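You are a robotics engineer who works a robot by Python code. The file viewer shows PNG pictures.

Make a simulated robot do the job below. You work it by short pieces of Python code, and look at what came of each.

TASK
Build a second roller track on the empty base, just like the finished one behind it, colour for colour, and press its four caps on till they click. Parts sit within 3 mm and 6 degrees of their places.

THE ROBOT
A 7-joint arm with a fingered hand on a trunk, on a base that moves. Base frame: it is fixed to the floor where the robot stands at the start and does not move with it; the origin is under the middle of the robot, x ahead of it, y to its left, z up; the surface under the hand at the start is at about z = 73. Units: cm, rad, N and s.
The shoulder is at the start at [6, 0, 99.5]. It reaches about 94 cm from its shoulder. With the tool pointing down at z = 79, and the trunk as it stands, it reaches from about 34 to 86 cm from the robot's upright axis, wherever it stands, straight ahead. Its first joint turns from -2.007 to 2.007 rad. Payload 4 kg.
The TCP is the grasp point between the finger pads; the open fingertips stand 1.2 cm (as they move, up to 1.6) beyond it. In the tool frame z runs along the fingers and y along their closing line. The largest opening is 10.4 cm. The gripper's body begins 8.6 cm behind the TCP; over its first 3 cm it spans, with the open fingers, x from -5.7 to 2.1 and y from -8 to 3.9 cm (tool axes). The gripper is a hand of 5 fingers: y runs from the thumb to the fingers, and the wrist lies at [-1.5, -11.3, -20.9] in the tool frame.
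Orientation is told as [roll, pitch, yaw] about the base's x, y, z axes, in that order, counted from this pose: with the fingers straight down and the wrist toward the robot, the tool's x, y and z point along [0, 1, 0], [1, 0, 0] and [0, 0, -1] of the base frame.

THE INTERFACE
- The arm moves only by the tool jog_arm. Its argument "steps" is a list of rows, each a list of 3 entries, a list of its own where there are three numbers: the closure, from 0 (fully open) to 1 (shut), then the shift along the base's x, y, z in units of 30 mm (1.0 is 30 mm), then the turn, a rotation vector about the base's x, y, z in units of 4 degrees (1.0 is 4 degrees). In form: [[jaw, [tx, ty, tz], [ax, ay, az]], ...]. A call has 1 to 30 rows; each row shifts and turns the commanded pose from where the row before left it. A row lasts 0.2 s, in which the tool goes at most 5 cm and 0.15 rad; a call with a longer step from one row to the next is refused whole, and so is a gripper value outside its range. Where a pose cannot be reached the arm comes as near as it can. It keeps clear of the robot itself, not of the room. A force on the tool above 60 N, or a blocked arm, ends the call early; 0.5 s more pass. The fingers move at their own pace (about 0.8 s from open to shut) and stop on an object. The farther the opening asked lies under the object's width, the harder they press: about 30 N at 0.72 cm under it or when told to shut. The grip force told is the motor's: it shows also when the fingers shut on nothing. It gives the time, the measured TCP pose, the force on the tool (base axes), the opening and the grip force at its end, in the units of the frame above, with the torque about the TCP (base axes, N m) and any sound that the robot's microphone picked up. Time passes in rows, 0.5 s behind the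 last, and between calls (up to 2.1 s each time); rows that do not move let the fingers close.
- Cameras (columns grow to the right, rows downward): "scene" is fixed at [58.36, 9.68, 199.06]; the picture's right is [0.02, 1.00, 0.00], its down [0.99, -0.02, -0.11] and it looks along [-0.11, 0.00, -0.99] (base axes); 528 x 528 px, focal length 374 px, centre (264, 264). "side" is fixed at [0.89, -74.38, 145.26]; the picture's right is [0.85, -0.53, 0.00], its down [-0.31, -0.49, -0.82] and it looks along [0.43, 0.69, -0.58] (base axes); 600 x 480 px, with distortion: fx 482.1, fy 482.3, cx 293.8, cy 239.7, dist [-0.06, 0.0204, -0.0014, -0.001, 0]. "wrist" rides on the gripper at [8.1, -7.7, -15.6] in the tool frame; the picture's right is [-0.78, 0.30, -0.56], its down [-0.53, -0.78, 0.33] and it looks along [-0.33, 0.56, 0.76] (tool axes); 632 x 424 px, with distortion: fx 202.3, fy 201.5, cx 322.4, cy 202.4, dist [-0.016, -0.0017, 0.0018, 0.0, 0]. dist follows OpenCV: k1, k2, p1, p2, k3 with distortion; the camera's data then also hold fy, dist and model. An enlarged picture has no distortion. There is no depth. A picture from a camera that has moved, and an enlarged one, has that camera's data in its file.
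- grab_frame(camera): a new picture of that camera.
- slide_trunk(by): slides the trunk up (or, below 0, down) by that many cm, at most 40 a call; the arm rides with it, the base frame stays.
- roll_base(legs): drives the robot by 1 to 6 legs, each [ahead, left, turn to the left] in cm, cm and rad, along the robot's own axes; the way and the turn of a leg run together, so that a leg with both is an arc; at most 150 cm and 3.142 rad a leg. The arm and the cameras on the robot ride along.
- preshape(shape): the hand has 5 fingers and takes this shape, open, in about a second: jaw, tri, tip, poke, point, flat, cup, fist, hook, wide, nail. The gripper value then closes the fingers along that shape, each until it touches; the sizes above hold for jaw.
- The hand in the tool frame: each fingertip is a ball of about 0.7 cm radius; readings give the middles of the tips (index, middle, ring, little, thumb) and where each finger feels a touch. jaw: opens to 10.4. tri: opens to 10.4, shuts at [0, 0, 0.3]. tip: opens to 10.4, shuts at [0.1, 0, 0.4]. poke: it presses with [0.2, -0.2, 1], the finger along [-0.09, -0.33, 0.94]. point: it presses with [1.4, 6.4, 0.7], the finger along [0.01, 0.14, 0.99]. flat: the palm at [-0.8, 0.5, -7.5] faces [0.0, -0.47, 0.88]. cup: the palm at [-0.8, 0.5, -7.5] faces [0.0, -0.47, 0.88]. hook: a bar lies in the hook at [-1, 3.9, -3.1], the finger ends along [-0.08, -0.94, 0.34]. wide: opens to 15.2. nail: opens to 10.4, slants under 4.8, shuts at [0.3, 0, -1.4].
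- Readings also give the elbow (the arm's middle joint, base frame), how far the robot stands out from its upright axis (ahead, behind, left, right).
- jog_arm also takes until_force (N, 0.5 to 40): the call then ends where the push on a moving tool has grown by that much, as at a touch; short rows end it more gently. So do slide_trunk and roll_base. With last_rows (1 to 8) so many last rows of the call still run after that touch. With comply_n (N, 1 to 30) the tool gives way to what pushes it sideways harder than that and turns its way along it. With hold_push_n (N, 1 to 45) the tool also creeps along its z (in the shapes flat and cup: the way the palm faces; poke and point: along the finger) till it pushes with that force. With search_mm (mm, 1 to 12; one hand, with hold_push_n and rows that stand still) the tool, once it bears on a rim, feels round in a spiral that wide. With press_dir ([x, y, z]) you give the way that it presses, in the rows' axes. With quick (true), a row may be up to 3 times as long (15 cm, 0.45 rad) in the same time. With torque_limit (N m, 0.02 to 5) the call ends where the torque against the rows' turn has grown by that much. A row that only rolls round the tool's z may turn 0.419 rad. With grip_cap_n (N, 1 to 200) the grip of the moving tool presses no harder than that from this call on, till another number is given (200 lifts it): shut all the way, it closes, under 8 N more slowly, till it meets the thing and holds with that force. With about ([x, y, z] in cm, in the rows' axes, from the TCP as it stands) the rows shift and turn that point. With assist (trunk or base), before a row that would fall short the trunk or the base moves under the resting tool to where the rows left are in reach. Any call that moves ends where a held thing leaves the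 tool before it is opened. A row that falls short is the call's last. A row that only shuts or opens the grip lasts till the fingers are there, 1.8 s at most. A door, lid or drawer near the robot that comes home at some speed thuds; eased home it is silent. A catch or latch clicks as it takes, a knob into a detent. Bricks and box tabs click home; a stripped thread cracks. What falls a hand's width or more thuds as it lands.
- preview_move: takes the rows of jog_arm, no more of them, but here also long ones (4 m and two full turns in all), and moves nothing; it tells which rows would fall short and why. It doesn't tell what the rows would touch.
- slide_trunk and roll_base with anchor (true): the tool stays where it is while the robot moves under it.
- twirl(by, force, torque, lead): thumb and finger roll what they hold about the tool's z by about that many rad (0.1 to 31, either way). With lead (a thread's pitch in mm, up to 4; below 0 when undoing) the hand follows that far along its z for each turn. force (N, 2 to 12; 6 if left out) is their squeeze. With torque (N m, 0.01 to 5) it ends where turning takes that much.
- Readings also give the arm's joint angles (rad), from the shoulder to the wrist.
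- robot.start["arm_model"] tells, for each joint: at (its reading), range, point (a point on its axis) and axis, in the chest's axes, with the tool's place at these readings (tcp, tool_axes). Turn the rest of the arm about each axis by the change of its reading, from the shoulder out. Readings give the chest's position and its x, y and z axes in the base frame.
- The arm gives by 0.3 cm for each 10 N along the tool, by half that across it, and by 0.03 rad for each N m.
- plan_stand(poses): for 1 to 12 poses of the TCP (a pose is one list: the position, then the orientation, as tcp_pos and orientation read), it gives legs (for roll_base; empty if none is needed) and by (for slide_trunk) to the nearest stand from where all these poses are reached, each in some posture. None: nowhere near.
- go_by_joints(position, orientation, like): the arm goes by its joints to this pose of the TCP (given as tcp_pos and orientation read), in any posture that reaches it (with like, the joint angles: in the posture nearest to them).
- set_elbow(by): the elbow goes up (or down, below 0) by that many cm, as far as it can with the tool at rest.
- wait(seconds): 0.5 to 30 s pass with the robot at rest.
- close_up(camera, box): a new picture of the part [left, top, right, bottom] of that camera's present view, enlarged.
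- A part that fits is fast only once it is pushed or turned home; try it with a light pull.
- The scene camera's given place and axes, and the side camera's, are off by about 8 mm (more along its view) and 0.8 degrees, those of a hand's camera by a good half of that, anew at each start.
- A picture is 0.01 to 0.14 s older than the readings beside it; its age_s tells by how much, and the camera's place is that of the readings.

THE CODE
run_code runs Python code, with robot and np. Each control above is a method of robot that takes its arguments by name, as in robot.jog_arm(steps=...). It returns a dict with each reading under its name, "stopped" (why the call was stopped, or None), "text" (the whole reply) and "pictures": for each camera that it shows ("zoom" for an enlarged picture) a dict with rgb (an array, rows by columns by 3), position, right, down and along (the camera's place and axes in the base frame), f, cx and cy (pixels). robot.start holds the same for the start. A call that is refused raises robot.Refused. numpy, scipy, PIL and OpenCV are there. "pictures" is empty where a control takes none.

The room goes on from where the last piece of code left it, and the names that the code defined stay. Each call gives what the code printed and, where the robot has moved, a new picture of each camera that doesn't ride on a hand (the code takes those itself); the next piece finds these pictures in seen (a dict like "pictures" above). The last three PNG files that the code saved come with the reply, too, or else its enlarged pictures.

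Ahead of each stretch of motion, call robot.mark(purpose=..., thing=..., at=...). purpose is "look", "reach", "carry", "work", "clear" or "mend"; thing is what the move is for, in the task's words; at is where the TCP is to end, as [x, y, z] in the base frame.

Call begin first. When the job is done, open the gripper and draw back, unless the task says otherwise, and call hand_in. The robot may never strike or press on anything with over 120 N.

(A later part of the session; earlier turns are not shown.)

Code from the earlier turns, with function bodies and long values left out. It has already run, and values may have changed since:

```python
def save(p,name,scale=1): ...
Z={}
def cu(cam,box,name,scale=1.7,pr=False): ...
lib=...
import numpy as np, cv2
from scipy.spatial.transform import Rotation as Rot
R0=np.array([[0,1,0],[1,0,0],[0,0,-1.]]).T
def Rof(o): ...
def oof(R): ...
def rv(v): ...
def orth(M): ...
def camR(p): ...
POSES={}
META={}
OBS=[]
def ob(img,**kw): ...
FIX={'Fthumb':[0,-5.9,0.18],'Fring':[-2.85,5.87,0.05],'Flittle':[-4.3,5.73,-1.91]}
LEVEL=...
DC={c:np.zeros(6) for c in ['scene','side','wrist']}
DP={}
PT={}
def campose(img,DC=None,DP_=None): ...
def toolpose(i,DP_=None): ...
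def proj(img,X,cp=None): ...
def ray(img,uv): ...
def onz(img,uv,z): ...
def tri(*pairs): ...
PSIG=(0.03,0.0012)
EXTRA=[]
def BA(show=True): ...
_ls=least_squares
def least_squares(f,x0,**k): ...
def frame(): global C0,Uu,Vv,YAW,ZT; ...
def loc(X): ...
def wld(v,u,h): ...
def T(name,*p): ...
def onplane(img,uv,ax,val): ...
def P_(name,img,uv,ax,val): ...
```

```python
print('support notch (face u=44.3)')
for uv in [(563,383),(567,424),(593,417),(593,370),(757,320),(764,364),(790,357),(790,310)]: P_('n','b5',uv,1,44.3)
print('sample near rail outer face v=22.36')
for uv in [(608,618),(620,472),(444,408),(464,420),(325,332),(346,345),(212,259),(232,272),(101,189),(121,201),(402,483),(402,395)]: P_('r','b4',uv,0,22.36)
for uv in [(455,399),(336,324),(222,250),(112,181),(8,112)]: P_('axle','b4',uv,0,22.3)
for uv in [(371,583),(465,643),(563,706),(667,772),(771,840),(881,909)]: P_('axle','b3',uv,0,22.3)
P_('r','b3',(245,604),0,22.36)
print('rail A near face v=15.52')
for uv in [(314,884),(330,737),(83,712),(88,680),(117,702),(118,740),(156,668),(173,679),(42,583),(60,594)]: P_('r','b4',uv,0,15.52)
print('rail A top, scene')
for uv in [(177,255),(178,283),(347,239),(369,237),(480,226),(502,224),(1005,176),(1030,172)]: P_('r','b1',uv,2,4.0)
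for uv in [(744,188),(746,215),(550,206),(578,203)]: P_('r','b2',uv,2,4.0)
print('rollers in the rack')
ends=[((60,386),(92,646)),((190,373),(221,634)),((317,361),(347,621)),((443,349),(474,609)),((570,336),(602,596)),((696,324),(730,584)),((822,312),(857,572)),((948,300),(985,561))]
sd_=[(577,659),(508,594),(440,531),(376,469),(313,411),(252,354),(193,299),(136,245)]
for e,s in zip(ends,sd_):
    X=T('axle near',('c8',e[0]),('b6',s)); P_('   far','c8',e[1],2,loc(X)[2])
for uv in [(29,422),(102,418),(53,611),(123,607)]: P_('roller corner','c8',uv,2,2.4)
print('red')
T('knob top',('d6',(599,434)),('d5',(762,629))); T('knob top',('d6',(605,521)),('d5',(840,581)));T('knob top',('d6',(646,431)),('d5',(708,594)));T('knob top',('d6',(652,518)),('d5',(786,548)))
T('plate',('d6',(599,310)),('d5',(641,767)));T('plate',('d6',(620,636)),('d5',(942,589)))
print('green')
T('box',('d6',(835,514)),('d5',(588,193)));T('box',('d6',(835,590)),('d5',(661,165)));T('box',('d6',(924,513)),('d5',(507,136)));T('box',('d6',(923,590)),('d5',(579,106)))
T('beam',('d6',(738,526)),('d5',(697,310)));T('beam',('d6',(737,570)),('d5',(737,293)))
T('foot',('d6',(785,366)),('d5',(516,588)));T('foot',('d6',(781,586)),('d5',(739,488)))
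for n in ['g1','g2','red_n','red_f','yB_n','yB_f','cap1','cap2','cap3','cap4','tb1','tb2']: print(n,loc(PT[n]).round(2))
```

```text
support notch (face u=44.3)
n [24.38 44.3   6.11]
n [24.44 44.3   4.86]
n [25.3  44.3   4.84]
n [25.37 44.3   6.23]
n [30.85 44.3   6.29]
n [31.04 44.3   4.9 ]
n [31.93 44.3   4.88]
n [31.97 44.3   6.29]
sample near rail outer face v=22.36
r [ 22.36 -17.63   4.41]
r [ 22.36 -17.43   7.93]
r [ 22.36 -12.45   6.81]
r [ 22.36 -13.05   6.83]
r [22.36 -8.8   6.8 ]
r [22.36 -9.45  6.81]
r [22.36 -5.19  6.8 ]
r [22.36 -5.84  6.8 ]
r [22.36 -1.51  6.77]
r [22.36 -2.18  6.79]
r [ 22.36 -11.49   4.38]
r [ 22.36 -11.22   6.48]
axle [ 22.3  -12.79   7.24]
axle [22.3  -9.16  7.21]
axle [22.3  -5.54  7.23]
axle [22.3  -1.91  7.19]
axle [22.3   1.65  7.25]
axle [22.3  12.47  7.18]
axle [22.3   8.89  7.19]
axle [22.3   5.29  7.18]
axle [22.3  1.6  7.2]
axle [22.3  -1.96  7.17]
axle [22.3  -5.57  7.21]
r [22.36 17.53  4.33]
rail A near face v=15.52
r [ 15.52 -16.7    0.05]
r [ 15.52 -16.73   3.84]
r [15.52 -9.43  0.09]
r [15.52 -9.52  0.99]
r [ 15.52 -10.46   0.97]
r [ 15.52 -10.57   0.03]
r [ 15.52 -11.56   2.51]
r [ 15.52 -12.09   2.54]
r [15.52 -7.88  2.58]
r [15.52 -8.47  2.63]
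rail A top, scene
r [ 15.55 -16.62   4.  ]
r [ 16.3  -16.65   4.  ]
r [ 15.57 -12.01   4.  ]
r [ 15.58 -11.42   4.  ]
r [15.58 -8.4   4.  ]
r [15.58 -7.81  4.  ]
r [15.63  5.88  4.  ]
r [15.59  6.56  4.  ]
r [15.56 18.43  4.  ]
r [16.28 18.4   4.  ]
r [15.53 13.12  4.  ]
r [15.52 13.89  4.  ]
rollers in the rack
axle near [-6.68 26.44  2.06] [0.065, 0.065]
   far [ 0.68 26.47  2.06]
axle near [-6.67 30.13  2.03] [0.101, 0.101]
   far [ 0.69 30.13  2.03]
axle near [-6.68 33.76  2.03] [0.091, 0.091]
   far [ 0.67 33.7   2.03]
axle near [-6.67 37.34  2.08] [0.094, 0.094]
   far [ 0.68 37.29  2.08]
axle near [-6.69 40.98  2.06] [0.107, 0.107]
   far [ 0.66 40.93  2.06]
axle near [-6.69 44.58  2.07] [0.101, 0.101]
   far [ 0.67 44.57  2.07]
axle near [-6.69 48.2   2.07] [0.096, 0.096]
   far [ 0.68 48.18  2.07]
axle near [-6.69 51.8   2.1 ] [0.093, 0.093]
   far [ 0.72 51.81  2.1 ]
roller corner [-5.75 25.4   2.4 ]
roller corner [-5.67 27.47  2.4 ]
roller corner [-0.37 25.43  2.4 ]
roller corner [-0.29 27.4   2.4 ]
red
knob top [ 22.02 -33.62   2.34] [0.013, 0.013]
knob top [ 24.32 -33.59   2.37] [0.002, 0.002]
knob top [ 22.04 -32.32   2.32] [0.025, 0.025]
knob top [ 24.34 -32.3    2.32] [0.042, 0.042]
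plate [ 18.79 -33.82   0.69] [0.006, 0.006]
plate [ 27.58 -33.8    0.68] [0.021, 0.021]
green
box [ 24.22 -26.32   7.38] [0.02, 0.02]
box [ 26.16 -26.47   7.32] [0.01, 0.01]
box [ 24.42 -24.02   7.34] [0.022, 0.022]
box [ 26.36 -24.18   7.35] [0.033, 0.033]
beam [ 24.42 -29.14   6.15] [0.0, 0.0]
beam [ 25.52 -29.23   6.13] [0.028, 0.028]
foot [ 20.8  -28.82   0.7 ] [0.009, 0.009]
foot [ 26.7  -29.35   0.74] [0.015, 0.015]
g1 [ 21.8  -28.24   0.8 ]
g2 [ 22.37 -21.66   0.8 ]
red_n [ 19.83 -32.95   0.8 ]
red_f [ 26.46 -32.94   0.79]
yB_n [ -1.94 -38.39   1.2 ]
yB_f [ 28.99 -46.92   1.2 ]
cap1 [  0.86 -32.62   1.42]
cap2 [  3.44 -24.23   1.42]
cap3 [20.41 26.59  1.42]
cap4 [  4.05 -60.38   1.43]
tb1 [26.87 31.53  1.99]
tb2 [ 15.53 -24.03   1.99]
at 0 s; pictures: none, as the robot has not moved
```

```python
P_('table corner far left','a3',(495,462),2,0); P_('table corner near left','a3',(426,28),2,0)
P_('table back edge','b1',(0,1028),2,0); P_('table back edge','d6',(0,1013),2,0); P_('table front','c1',(0,200),2,0)
cu('side',[400,100,600,260],'e1',1.5); META['e1']=dict(cam='side',pose=0,scale=1.5)
cu('scene',[0,330,220,480],'e2',1.5); META['e2']=dict(cam='scene',pose=0,scale=1.5)
cu('side',[395,300,495,380],'e3',2); META['e3']=dict(cam='side',pose=0,scale=2)
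y9=YAW+np.pi/2
def pose(v,u,h,yaw): return list(wld(v,u,h))+[0,0,yaw]
print(robot.plan_stand(poses=[pose(28.1,50.75,5,y9),pose(28.1,50.75,12,y9),pose(0,-10.8,5.5,y9),pose(0,10.8,5.5,y9),pose(15.9,0.8,3,YAW),pose(-3.3,0,7,YAW),pose(-3,51.8,2,y9),pose(0,-12.6,7,y9)])['text'])
```

```text
table corner far left [36.26 62.85  0.  ]
table corner near left [-8.43 62.81  0.  ]
table back edge [ 35.98 -23.61   0.  ]
table back edge [ 36.   -51.39   0.  ]
table front [ -8.44 -21.94   0.  ]
legs: [[22.5, 30.0, 0.0]]
by: 0.0
at 0 s; pictures: scene, side, e1.png, e2.png, e3.png
```

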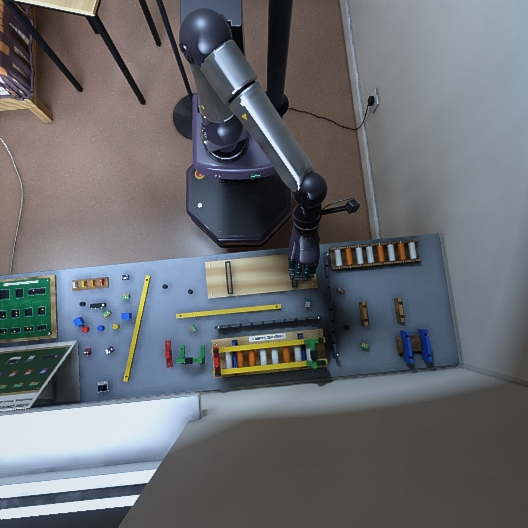

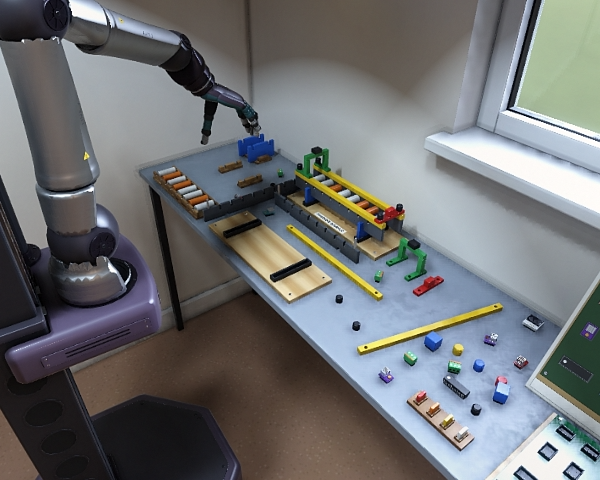

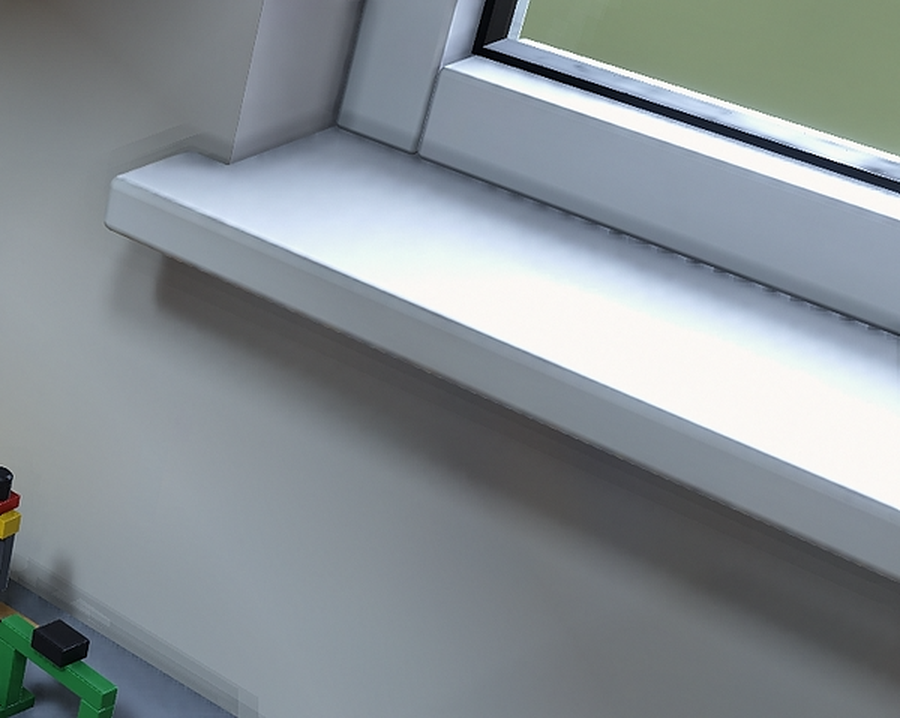

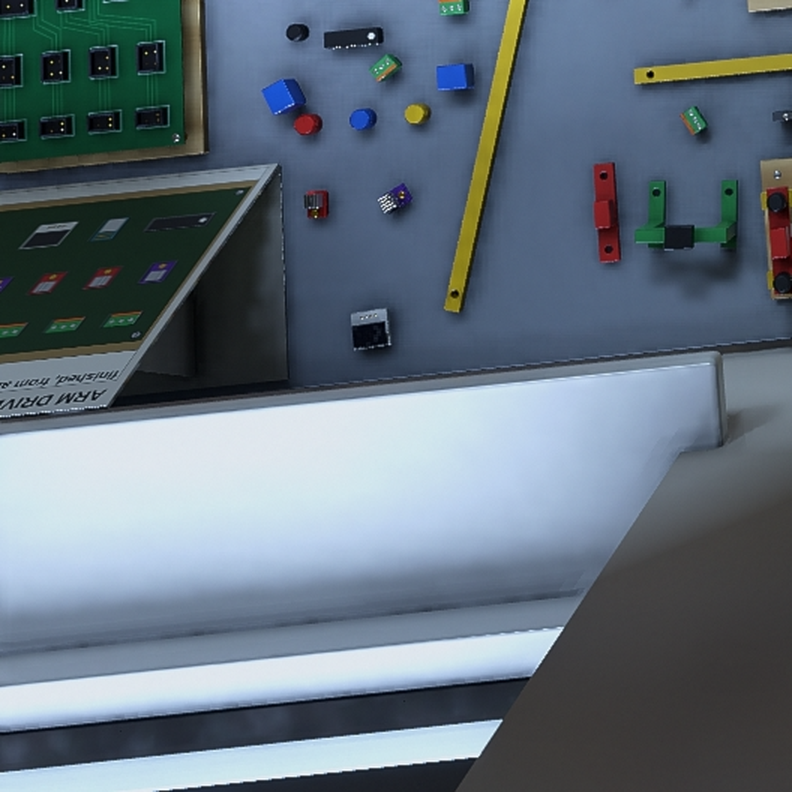

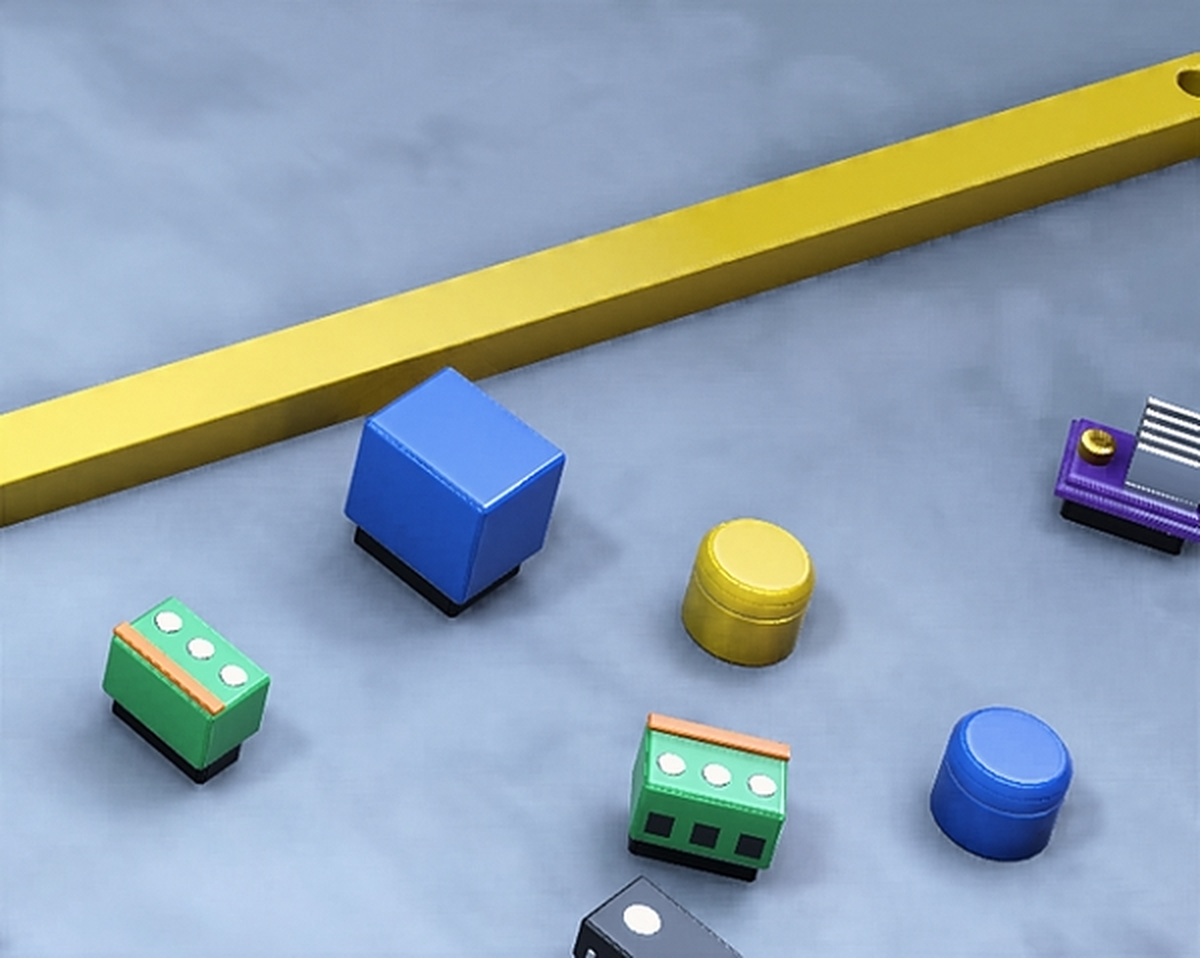

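```python
T('sill corner',('e1',(117,178)),('e2',(715,360)))
T('relay top',('e3',(368,417)),('c5',(831,633))); T('relay top',('e3',(449,367)),('c5',(833,714)));T('relay top',('e3',(565,456)),('c5',(738,720)))
T('yellow knob',('e3',(760,555)),('c5',(658,801)))
AM=robot.start['arm_model']
q0=np.array(AM['at']); AP=np.array(AM['point']); AA=np.array(AM['axis']); AA/=np.linalg.norm(AA,axis=1)[:,None]; QR=np.array(AM['range'])
def fk(q):
    R=np.eye(3); t=np.zeros(3); pts=[]
    for i in range(7):
        pts.append(R@AP[i]+t)
        Ri=rv(AA[i]*(q[i]-q0[i])); t=t+R@(AP[i]-Ri@AP[i]); R=R@Ri
    return R@np.array(AM['tcp'])+t, R@np.array(AM['tool_axes']).T, np.array(pts)
def ik(P,R,chest,qi=None,head=0):
    H=rv([0,0,head]); P=H.T@(np.array(P)-chest); R=H.T@R
    qi=q0 if qi is None else qi
    def f(q):
        p,r,pts=fk(q); return np.concatenate([p-P,30*Rot.from_matrix(r@R.T).as_rotvec(),0.05*(q-qi),[0.05*q[2]]])
    s=_ls(f,np.clip(qi,QR[:,0]+.06,QR[:,1]-.06),bounds=(QR[:,0]+.05,QR[:,1]-.05))
    return s.x,np.linalg.norm(s.fun[:6]),fk(s.x)[2]@H.T+chest
tests={'S2':pose(28.1,50.75,5,y9),'S2up':pose(28.1,50.75,12,y9),'sockR':pose(0,-10.8,5.5,y9),'sockL':pose(0,10.8,5.5,y9),'rA':pose(15.9,0.8,3,YAW),'rB':pose(12,21.8,3,y9),'rail':pose(-3.3,0,7,YAW),'rack8':pose(-3,51.8,2,y9),'rack1':pose(-3,26.4,2,y9),'roll1':pose(0,-12.6,7,y9)}
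for ch in [(8,22,99.5),(12,22,99.5),(10,26,105)]:
    print(ch)
    for k,p in tests.items():
        q,e,pts=ik(p[:3],Rof(p[3:]),np.array(ch)); print('  ',k,q.round(2),round(e,2),pts[3].round(0),pts[5].round(0))
```

```text
sill corner [ 31.45 -18.85  29.85] [0.139, 0.139]
relay top [  8.54 -44.32   2.93] [0.054, 0.054]
relay top [ 10.68 -44.36   2.84] [0.015, 0.015]
relay top [ 10.59 -46.9    2.93] [0.022, 0.022]
yellow knob [ 12.57 -49.66   1.67] [0.019, 0.019]
(8, 22, 99.5)
   S2 [-0.26  1.33  0.71  0.65 -0.09  1.   -1.23] 0.0 [ 47.  31. 108.] [73. 52. 99.]
   S2up [-0.27  1.23  0.68  0.63 -0.05  1.1  -1.18] 0.0 [ 46.  31. 111.] [ 73.  52. 106.]
   sockR [ 1.27  0.94  0.77  1.6  -0.12  1.23 -2.19] 0.0 [ 22.  -5. 120.] [ 50. -11.  99.]
   sockL [ 1.26  1.03  1.19  2.06 -0.43  0.83 -1.54] 0.0 [ 23.  -7. 117.] [48. 10. 99.]
   rA [ 0.4   0.67  0.11  1.96 -1.13 -0.19  0.77] 0.0 [ 34.  13. 127.] [51. 10. 97.]
   rB [-0.07  0.77 -0.09  1.73 -2.21 -0.95  0.82] 0.0 [ 38.  24. 125.] [59. 22. 97.]
   rail [ 0.54  0.28 -0.13  2.48 -1.3  -0.46  0.66] 0.0 [ 22.  17. 133.] [ 32.   8. 101.]
   rack8 [-0.1   0.98  0.91  1.91 -0.95  0.2  -0.15] 0.0 [ 43.  25. 119.] [42. 51. 96.]
   rack1 [-0.05  0.58  0.07  2.24 -1.97 -0.67  0.53] 0.0 [ 33.  23. 129.] [44. 25. 96.]
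   roll1 [ 1.26  0.92  0.73  1.54 -0.09  1.29 -2.23] 0.0 [ 22.  -5. 121.] [ 50. -13. 101.]
(12, 22, 99.5)
   S2 [-0.18  1.26  0.8   0.92 -0.19  0.86 -1.14] 0.0 [ 51.  28. 110.] [73. 52. 99.]
   S2up [-0.19  1.14  0.77  0.9  -0.12  0.96 -1.12] 0.0 [ 49.  28. 114.] [ 73.  52. 106.]
   sockR [ 1.37  0.89  0.77  1.71 -0.13  1.2  -2.24] 0.0 [ 23.  -5. 121.] [ 50. -11.  99.]
   sockL [ 1.37  1.04  1.25  2.18 -0.49  0.82 -1.5 ] 0.0 [ 24.  -8. 117.] [48. 10. 99.]
   rA [ 0.35  0.61  0.01  2.09 -1.01 -0.28  0.65] 0.0 [ 37.  15. 128.] [51. 10. 97.]
   rB [-0.05  0.7  -0.06  1.88 -2.19 -0.89  0.75] 0.0 [ 40.  23. 126.] [59. 22. 97.]
   rail [ 0.61  0.23 -0.18  2.57 -1.36 -0.52  0.6 ] 0.0 [ 24.  17. 134.] [ 32.   8. 101.]
   rack8 [-0.22  0.87  0.8   2.   -1.12  0.07  0.15] 0.0 [ 44.  28. 122.] [42. 51. 96.]
   rack1 [-0.03  0.54  0.11  2.37 -1.87 -0.62  0.42] 0.0 [ 36.  22. 130.] [44. 25. 96.]
   roll1 [ 1.35  0.86  0.73  1.65 -0.08  1.27 -2.29] 0.0 [ 24.  -4. 122.] [ 50. -13. 101.]
(10, 26, 105)
   S2 [-0.53  1.24 -0.24  0.9  -2.11 -1.01  1.4 ] 0.0 [ 44.  43. 117.] [73. 52. 99.]
   S2up [-0.11  1.23  0.79  0.92 -0.15  0.92 -1.21] 0.0 [ 49.  29. 117.] [ 73.  52. 106.]
   sockR [ 1.32  1.08  0.74  1.52 -0.23  1.22 -2.25] 0.0 [ 24.  -4. 121.] [ 50. -11.  99.]
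   sockL [ 1.31  1.12  1.05  2.05 -0.51  0.8  -1.67] 0.0 [ 24.  -5. 120.] [48. 10. 99.]
   rA [ 0.41  0.81 -0.01  1.95 -0.99 -0.36  0.56] 0.0 [ 39.  16. 129.] [51. 10. 97.]
   rB [ 0.02  0.87 -0.09  1.78 -2.17 -0.9   0.63] 0.0 [ 43.  25. 127.] [59. 22. 97.]
   rail [ 0.72  0.54 -0.13  2.43 -1.16 -0.61  0.32] 0.0 [ 29.  14. 135.] [ 32.   8. 101.]
   rack8 [-0.48  0.85  0.32  2.02 -1.32 -0.3   0.37] 0.0 [ 39.  38. 128.] [42. 51. 96.]
   rack1 [ 0.11  0.76  0.1   2.27 -1.86 -0.6   0.21] 0.0 [ 40.  23. 130.] [44. 25. 96.]
   roll1 [ 1.31  1.06  0.71  1.47 -0.2   1.28 -2.29] 0.0 [ 24.  -4. 122.] [ 50. -13. 101.]
at 0 s; pictures: none, as the robot has not moved
```

```python
from scipy.spatial.transform import Slerp
LAST={}; JAW=[0.0]; LOG=[]
def upd(r,pr=True):
    LAST.clear(); LAST.update(r); LOG.append({k:v for k,v in r.items() if k!='pictures'})
    if pr:
        P,R=cur()
        print('t',r.get('clock'),'loc',loc(P).round(2),'ori',np.round(r['orientation'],3),'F',r['force'],'Tq',r['ft_torque'],'open',r['opening'],'gf',r['finger_force'],'stop',r['stopped'])
        extra=[l for l in r['text'].split('\n') if not any(l.startswith(k) for k in ['clock','tcp_pos','orientation','force:','ft_torque','opening','finger_force','shape','fingertips','joint angles','elbow','trunk travel','robot x','stands out','chest '])]
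        if extra: print('   ',' | '.join(extra))
    return r
def cur(): return np.array(LAST['tcp_pos']),Rof(LAST['orientation'])
def Ry(yaw): return Rof([0,0,yaw])
def mkrows(wps,v=4.0,w=0.13,blend=3.0,ease=True,start=None,j0=None):
    P,R=start or cur(); K=[(P,R,JAW[0] if j0 is None else j0)]
    for wp in wps:
        K.append((np.array(wp[0],float),wp[1] if len(wp)>1 and wp[1] is not None else K[-1][1],wp[2] if len(wp)>2 and wp[2] is not None else K[-1][2]))
    Rb=K[0][1]
    # vector form: pos, rotvec (from the start), jaw
    Vs=[np.concatenate([k[0],Rot.from_matrix(k[1]@Rb.T).as_rotvec(),[k[2]]]) for k in K]
    def cost(d): return max(np.linalg.norm(d[:3])/v,np.linalg.norm(d[3:6])/w,abs(d[6])/0.25)
    pts=[Vs[0]]
    for i in range(1,len(Vs)):
        if i<len(Vs)-1:
            b=blend[i-1] if hasattr(blend,'__len__') else blend
            a,c=Vs[i-1]-Vs[i],Vs[i+1]-Vs[i]
            A=Vs[i]+a*min(0.5,b/max(np.linalg.norm(a[:3]),1e-6)); Cc=Vs[i]+c*min(0.5,b/max(np.linalg.norm(c[:3]),1e-6))
            for s in np.linspace(0,1,15): pts.append((1-s)**2*A+2*s*(1-s)*Vs[i]+s*s*Cc)
        else: pts.append(Vs[i])
    pts=np.array(pts); S=np.concatenate([[0],np.cumsum([cost(d)+1e-9 for d in np.diff(pts,axis=0)])])
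    tot=S[-1]
    if ease:
        n=max(2,int(np.ceil(tot+2.5))); n=min(n,30) if tot<28 else n
        wt=np.minimum(1,np.minimum((np.arange(n)+0.8)/2.6,(n-np.arange(n)-0.3)/3.0))
    else:
        n=max(1,int(np.ceil(tot-1e-6))); wt=np.ones(n)
    ss=np.concatenate([[0],np.cumsum(wt)/wt.sum()*tot])
    Q=np.array([np.interp(ss,S,pts[:,k]) for k in range(7)]).T
    rows=[]
    for a,b in zip(Q[:-1],Q[1:]):
        dr=Rot.from_matrix(rv(b[3:6])@rv(a[3:6]).T).as_rotvec()
        rows.append([float(np.clip(b[6],0,1)),((b[:3]-a[:3])/3).tolist(),(dr/np.radians(4)).tolist()])
    return rows
def jog(rows,pr=True,**k):
    r=robot.jog_arm(steps=rows,**k); JAW[0]=rows[-1][0]; return upd(r,pr)
def go(wps,v=4.0,w=0.13,blend=3.0,ease=True,check=True,**k):
    rows=mkrows(wps,v,w,blend,ease)
    assert len(rows)<=30,len(rows)
    return jog(rows,**k)
def prev(wps,**k):
    rows=mkrows(wps,**k); print(len(rows),'rows'); r=robot.preview_move(steps=rows[:30]); print(r['text']); return r
def newpose():
    P,R=cur(); i=max(POSES)
    if np.allclose(POSES[i][0],P) and np.allclose(POSES[i][1],R): return i
    POSES[i+1]=(P,R); return i+1
def shot(cam,box,name,scale=2,sv=True):
    r=robot.close_up(camera=cam,box=[int(round(b)) for b in box]); p=r['pictures']['zoom']; Z[name]=p
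    META[name]=dict(cam=cam,pose=newpose(),scale=scale)
    if sv: save(p,name+'.png',scale)
    return p
def full(cam,name,scale=1.6,sv=True):
    p=robot.grab_frame(camera=cam)['pictures'][cam]; Z[name]=p; META[name]=dict(cam=cam,pose=newpose(),scale=scale)
    if sv: save(p,name+'.png',scale)
    return p
upd(robot.start,False)
robot.mark(purpose='reach',thing='first blue support',at=wld(28.1,44.75,5).tolist())
r=upd(robot.roll_base(legs=[[9,22,0]])); print(r['text'])
hov=wld(28.1,44.75,11)
prev([(wld(26,43,17),Ry(y9-0.15),0.6),(hov,Ry(y9),0.68)])
```

```text
t 1.6 loc [ 8.96 33.54 27.9 ] ori [-0.004  0.003  0.003] F [0.6, 0.4, 0.2] Tq [-0.05, 0.01, 0.01] open 10.35 gf 0.1 stop None
clock: 1.6
tcp_pos: [52.89, 44.59, 100.67]
orientation: [-0.004, 0.003, 0.003]
force: [0.6, 0.4, 0.2]
ft_torque: [-0.05, 0.01, 0.01]
opening: 10.35
finger_force: 0.1
shape: jaw
fingertips: [[0.66, 5.84, 0.29], [-1.17, 5.85, 0.32], [-2.85, 5.87, 0.05], [-4.3, 5.73, -1.91], [0.0, -5.9, 0.18]]
joint angles: [-0.361, 0.03, 0.302, 1.915, -0.586, 0.752, 1.007]
elbow: [16.13, 22.36, 134.4]
trunk travel left (down, up): [-57.5, 41.5]
robot x, y, heading: [9.04, 21.72, 0.005]
stands out: [51.7, 27.6, 27.7, 27.6]
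chest position: [9.28, 22.34, 99.49]
chest axes: [[1.0, 0.005, -0.0019], [-0.005, 1.0, -0.0038], [0.0018, 0.0038, 1.0]]
16 rows
every row is in reach
fingertips at the last pose, as now bent (base frame): [[70.0, 62.7, 83.5], [71.7, 62.9, 83.4], [73.4, 63.1, 83.8], [74.9, 63.0, 85.7], [71.5, 51.1, 83.6]]
at 2 s; pictures: scene, side
```

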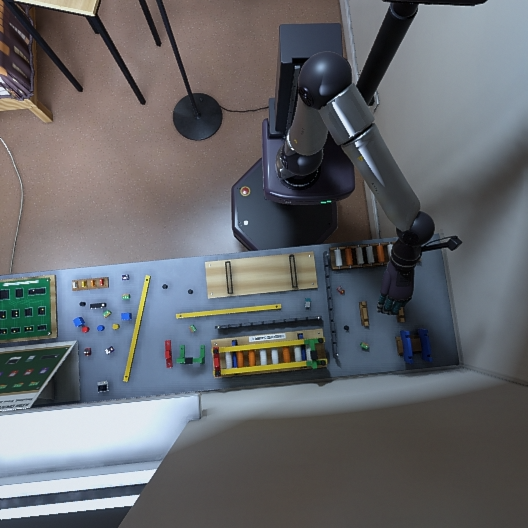

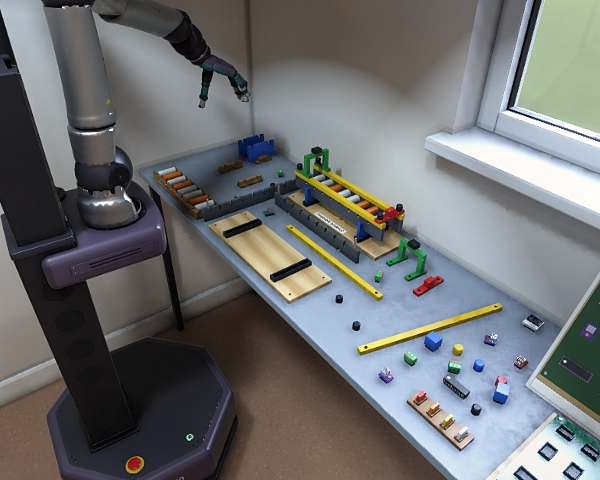

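```python
r=robot.grab_frame(camera='wrist'); print(r.keys()); print(r['text'])
BASEP={c:robot.start['pictures'][c] for c in ['scene','side']}
def rawproj(cam,X,p=None):
    p=p or BASEP[cam]; R=camR(p); d=DC[cam]; t=np.array(p['position'])+R@d[:3]; R=R@rv(d[3:])
    q=(np.asarray(X,float)-t)@R; x=q[...,0]/q[...,2]; y=q[...,1]/q[...,2]
    if 'dist' in p:
        k1,k2,p1,p2,k3=p['dist']; r2=x*x+y*y; g=1+k1*r2+k2*r2*r2
        x,y=x*g+2*p1*x*y+p2*(r2+2*x*x),y*g+p1*(r2+2*y*y)+2*p2*x*y
    return np.stack([x*p['f']+p['cx'],y*p.get('fy',p['f'])+p['cy']],-1)
SZ={'scene':(528,528),'side':(600,480),'wrist':(632,424)}
def look(cam,X,name,zoom=6,scale=2,sv=True):
    p=robot.grab_frame(camera='wrist')['pictures']['wrist'] if cam=='wrist' else None
    c=rawproj(cam,X,p); W,H=SZ[cam]; w,h=W/zoom,H/zoom
    l=np.clip(c[0]-w/2,0,W-w); t=np.clip(c[1]-h/2,0,H-h)
    return shot(cam,[l,t,l+w,t+h],name,scale,sv)
P,R=cur()
look('scene',P+R@[-1,0,-10],'f1'); look('side',P+R@[-1,0,-7],'f2'); look('scene',wld(0,12,1),'f3')
```

```text
dict_keys(['stopped', 'text', 'taken', 'pictures'])
taken
at 2 s; pictures: f1.png, f2.png, f3.png
```

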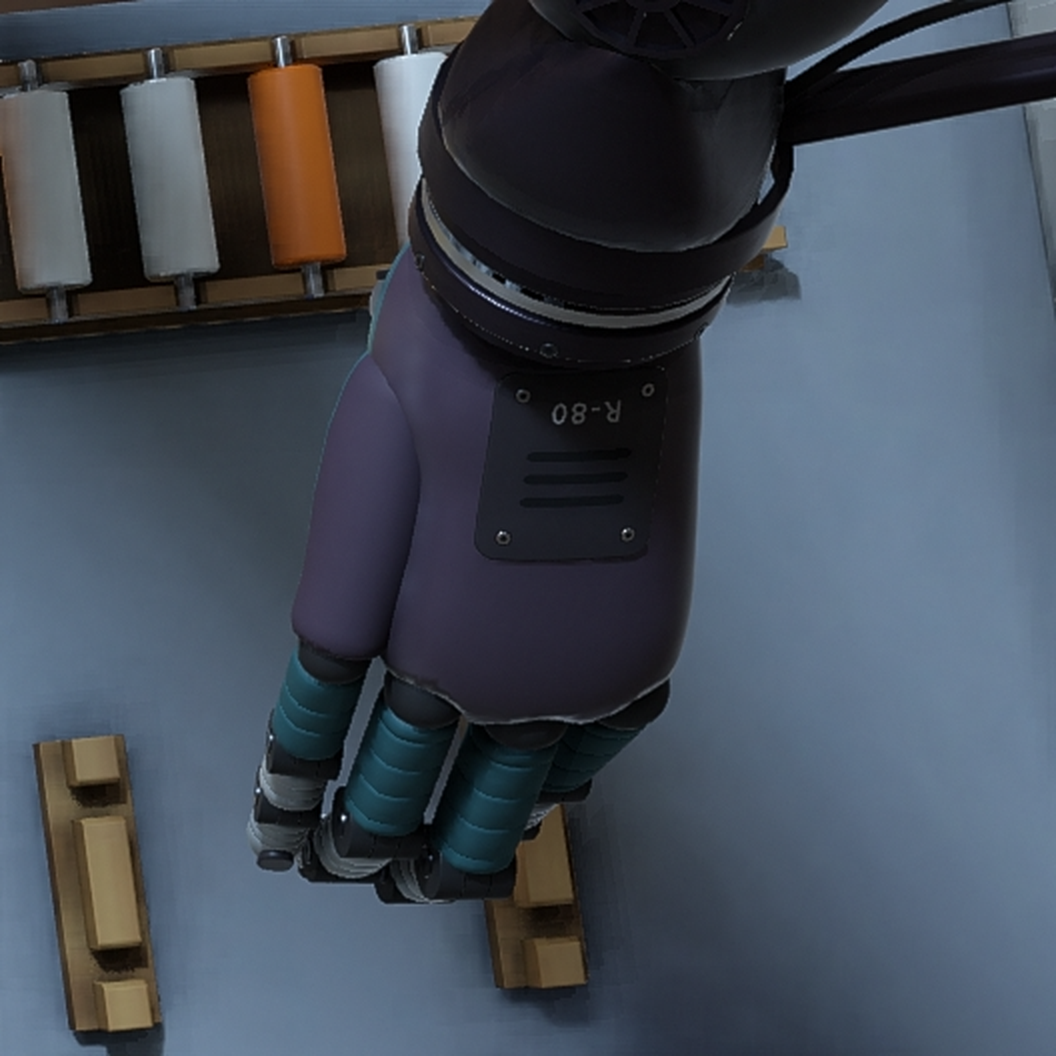

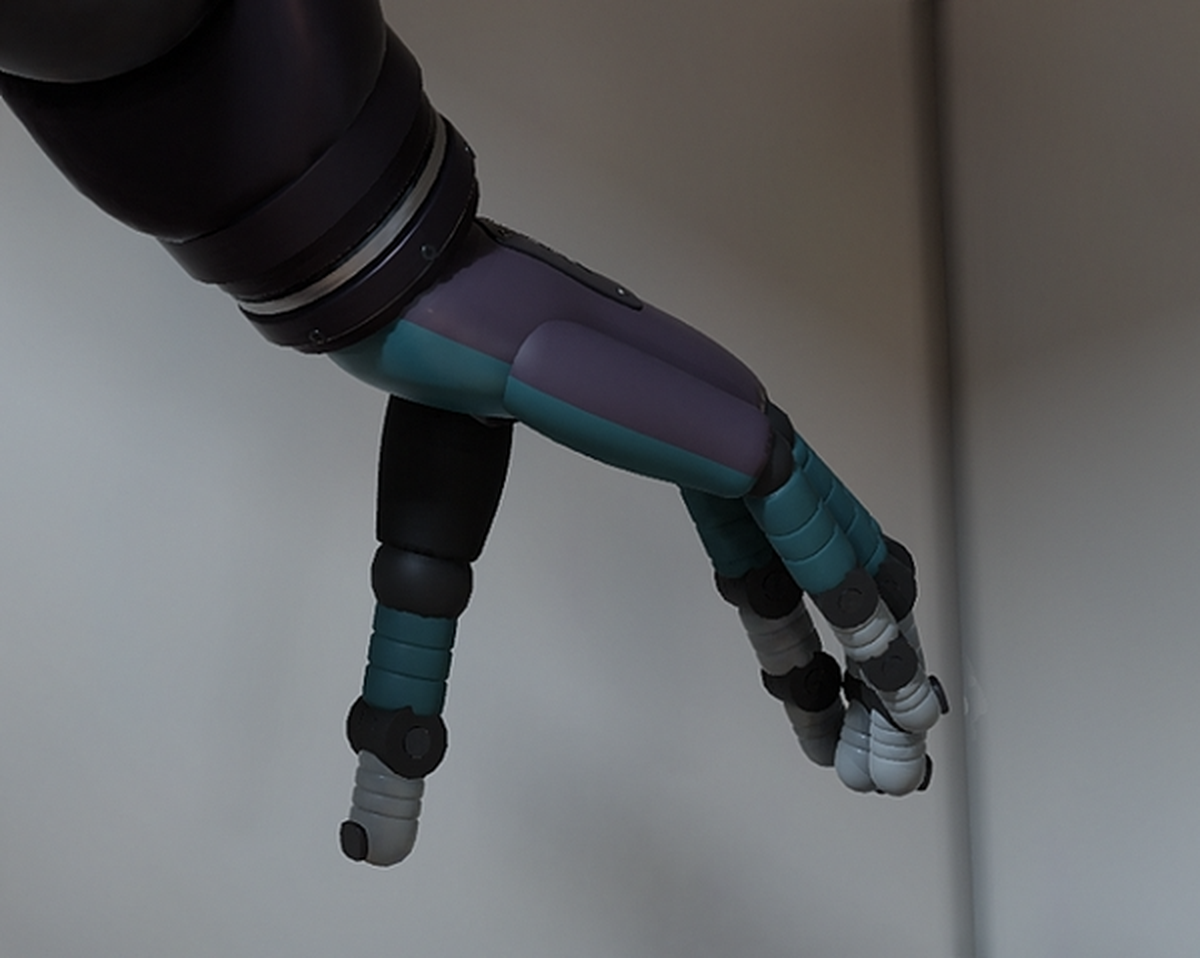

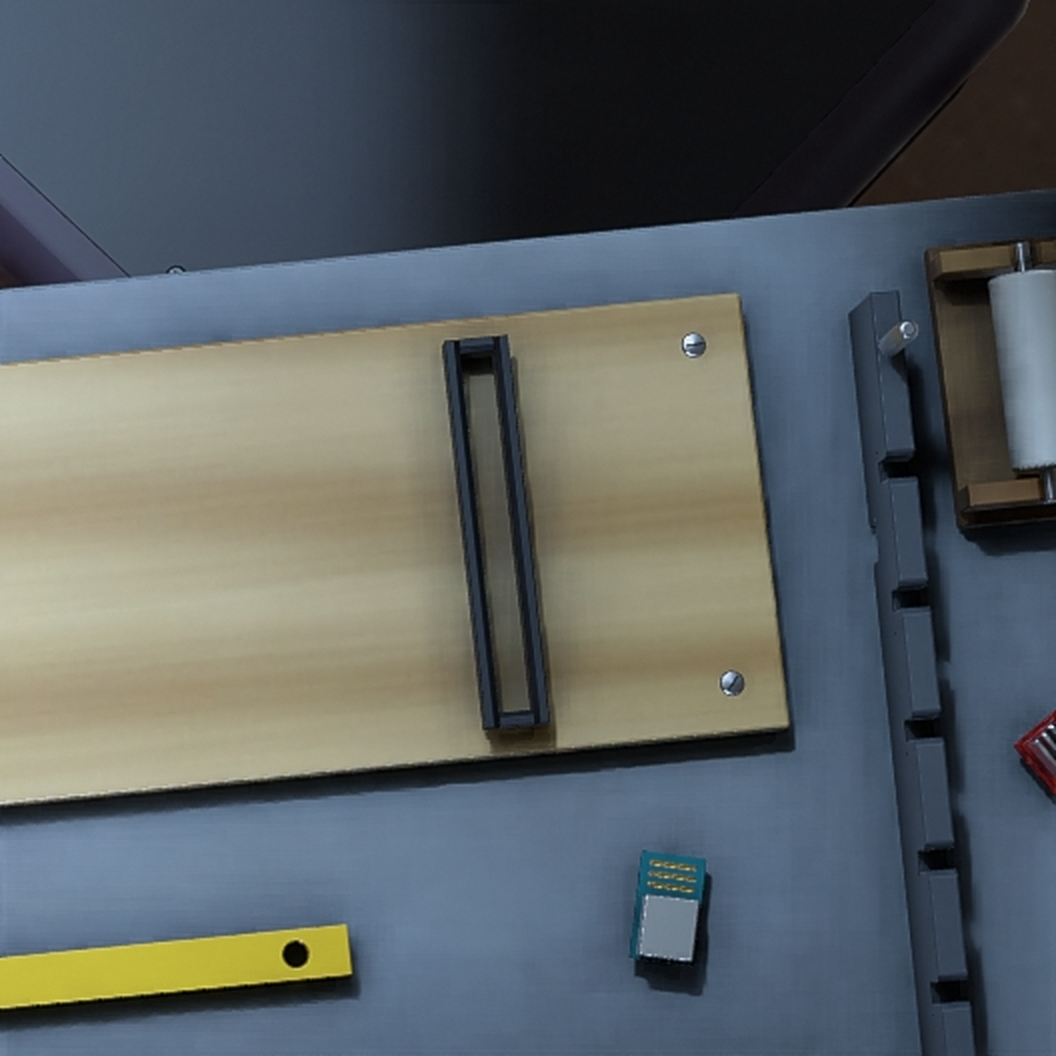

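```python
pw=robot.start['pictures']['wrist']; P0,Rt0=POSES[0]
MR=Rt0.T@camR(pw); MT=Rt0.T@(np.array(pw['position'])-P0); print(MT)
def posefromcam():
    p=robot.grab_frame(camera='wrist')['pictures']['wrist']; R=camR(p)@MR.T; return np.array(p['position'])-R@MT,R
Pc,Rc=posefromcam(); print(Pc,oof(Rc),cur()[0],LAST['orientation'])
POSES[1]=(Pc,Rc)
ob('f1',T1=(522,396),T2=(647,389),T3=(502,538),T4=(627,534),Tr1=(548,351))
ob('f2',T3=(622,291,3),Fthumb=(385,833,4),Fring=(898,766,4),Flittle=(915,704,4),Tr3=(429,252,2),Tr4=(316,338,2))
ob('d4',Tr3=(361,206,2),Tr4=(225,304,2))
ob('f3',b_nl=(693,344),b_fl=(732,683),rB_n=(908,330),yA_l=(295,953))
go([(wld(26,43,17),Ry(y9-0.15),0.6),(hov,Ry(y9),0.68)])
print(LAST['fingertips'],LAST['joint angles'])
Pc,Rc=posefromcam(); print(Pc,oof(Rc),cur()[0],LAST['orientation'])
P,R=cur()
look('scene',P+R@[-1,0,-6],'g1'); look('side',P+R@[-1,0,-4],'g2'); full('wrist','g3')
```

```text
[  8.17110951  -7.85820607 -15.52637326]
[ 53.01523956  44.66769684 100.59905381] [-0.00443601  0.00267595  0.00224903] [ 52.89  44.59 100.67] [-0.004, 0.003, 0.003]
t 5.9 loc [27.96 44.58 10.88] ori [0.002 0.001 1.648] F [-0.2, 0.2, -0.6] Tq [0.0, -0.04, 0.02] open 3.31 gf 0.1 stop None
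    joints allow a turn about the tool's z of: [2.967, -0.524]
[[0.64, 2.35, 0.46], [-1.15, 2.4, 0.45], [-2.7, 2.5, -0.09], [-4.36, 2.66, -1.15], [-0.07, -2.43, 0.34]] [-0.049, 1.178, 0.857, 0.892, -0.188, 1.016, -1.19]
[71.20485239 57.19197032 83.77225681] [0.00170268 0.00095273 1.6445158 ] [71.01 57.02 83.65] [0.002, 0.001, 1.648]
at 6 s; pictures: scene, side, g1.png, g2.png, g3.png
```

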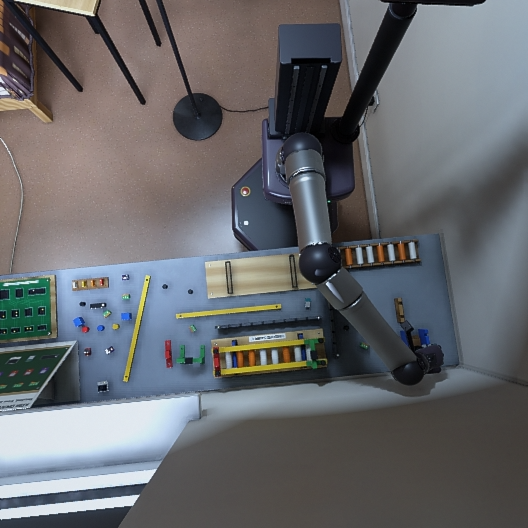

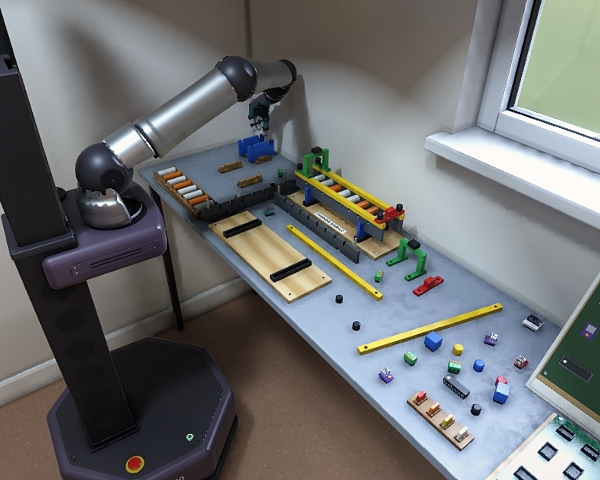

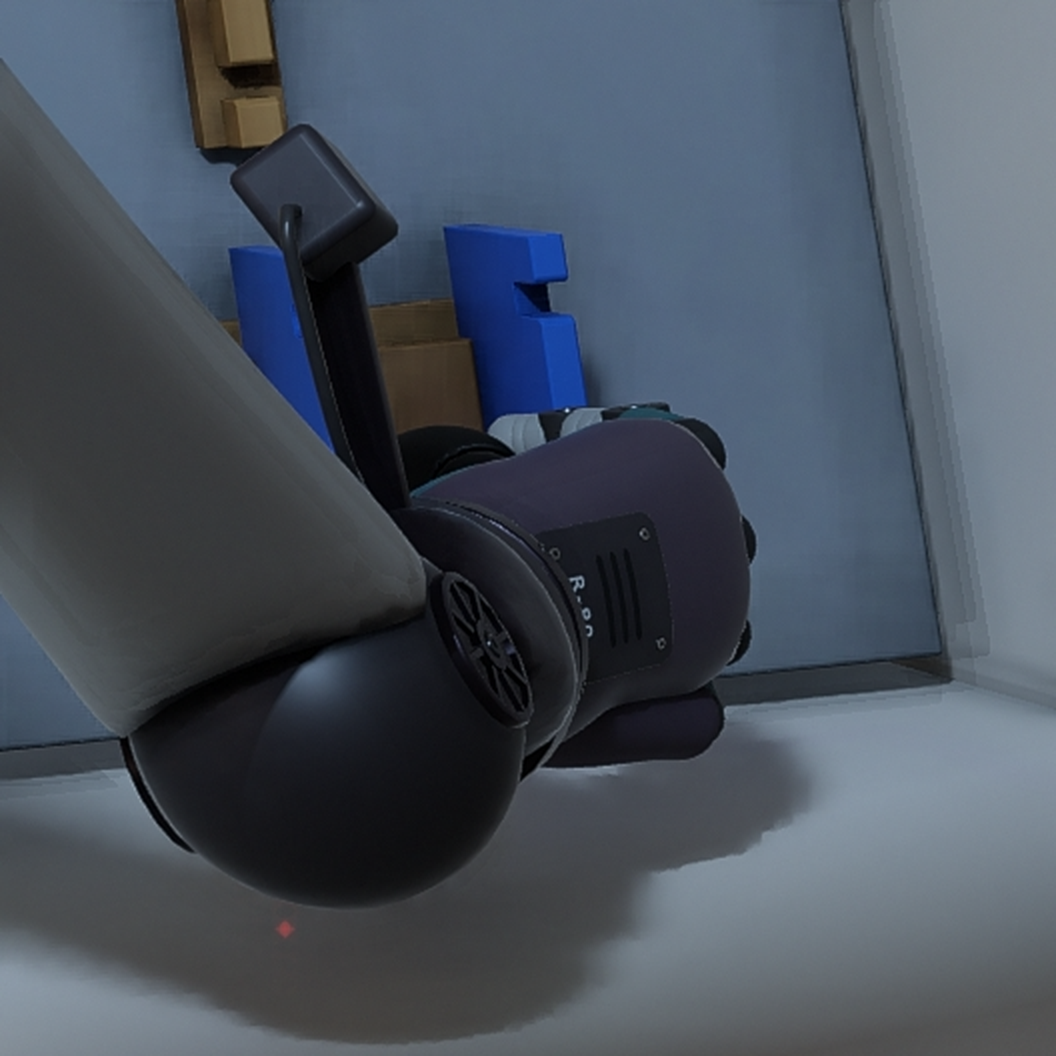

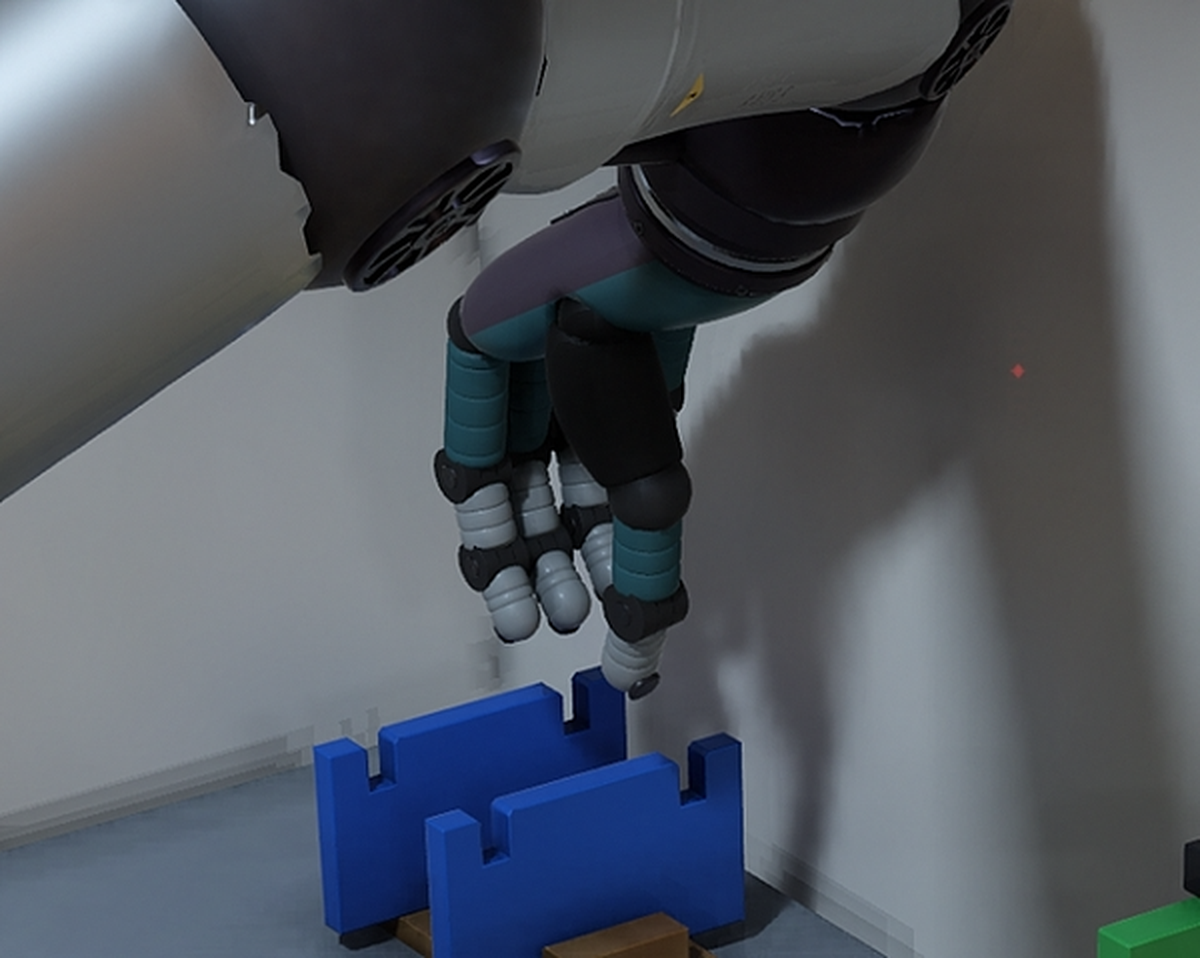

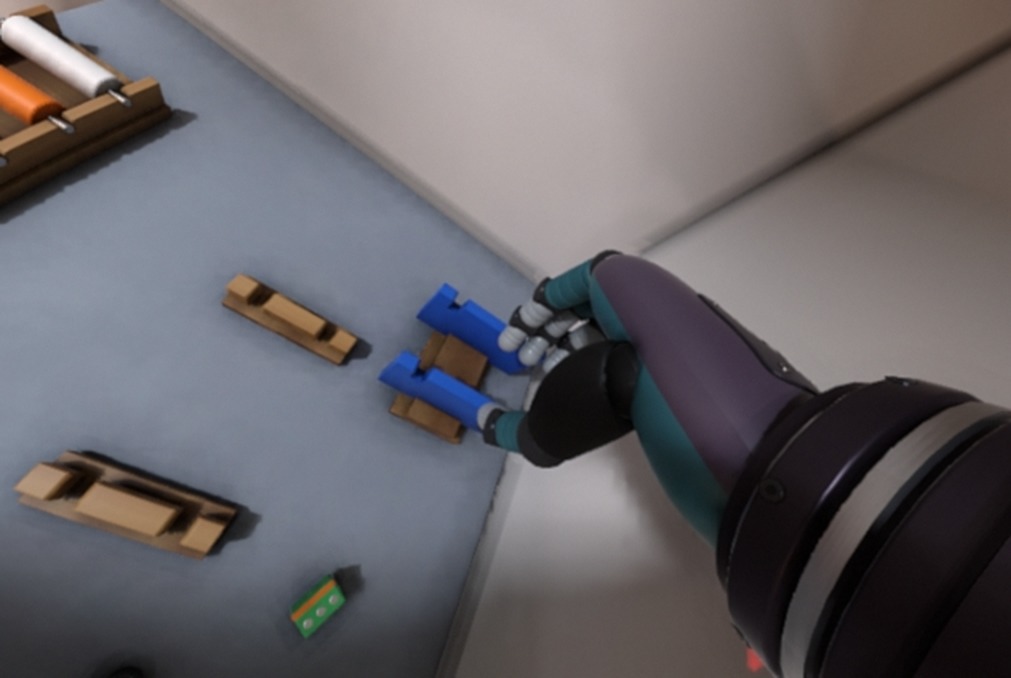

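```python
shot('wrist',[225,165,345,285],'g4'); shot('wrist',[130,325,280,424],'g5'); shot('wrist',[0,0,150,110],'g6')
for i in range(3):
    p=robot.grab_frame(camera='wrist')['pictures']['wrist']; print(p['position'],p['along'])
```

```text
[63.66 48.77 99.32] [ 0.2884  0.5786 -0.7629]
[63.66 48.77 99.32] [ 0.2884  0.5786 -0.7629]
[63.66 48.77 99.32] [ 0.2884  0.5786 -0.7629]
at 6 s; pictures: g4.png, g5.png, g6.png
```

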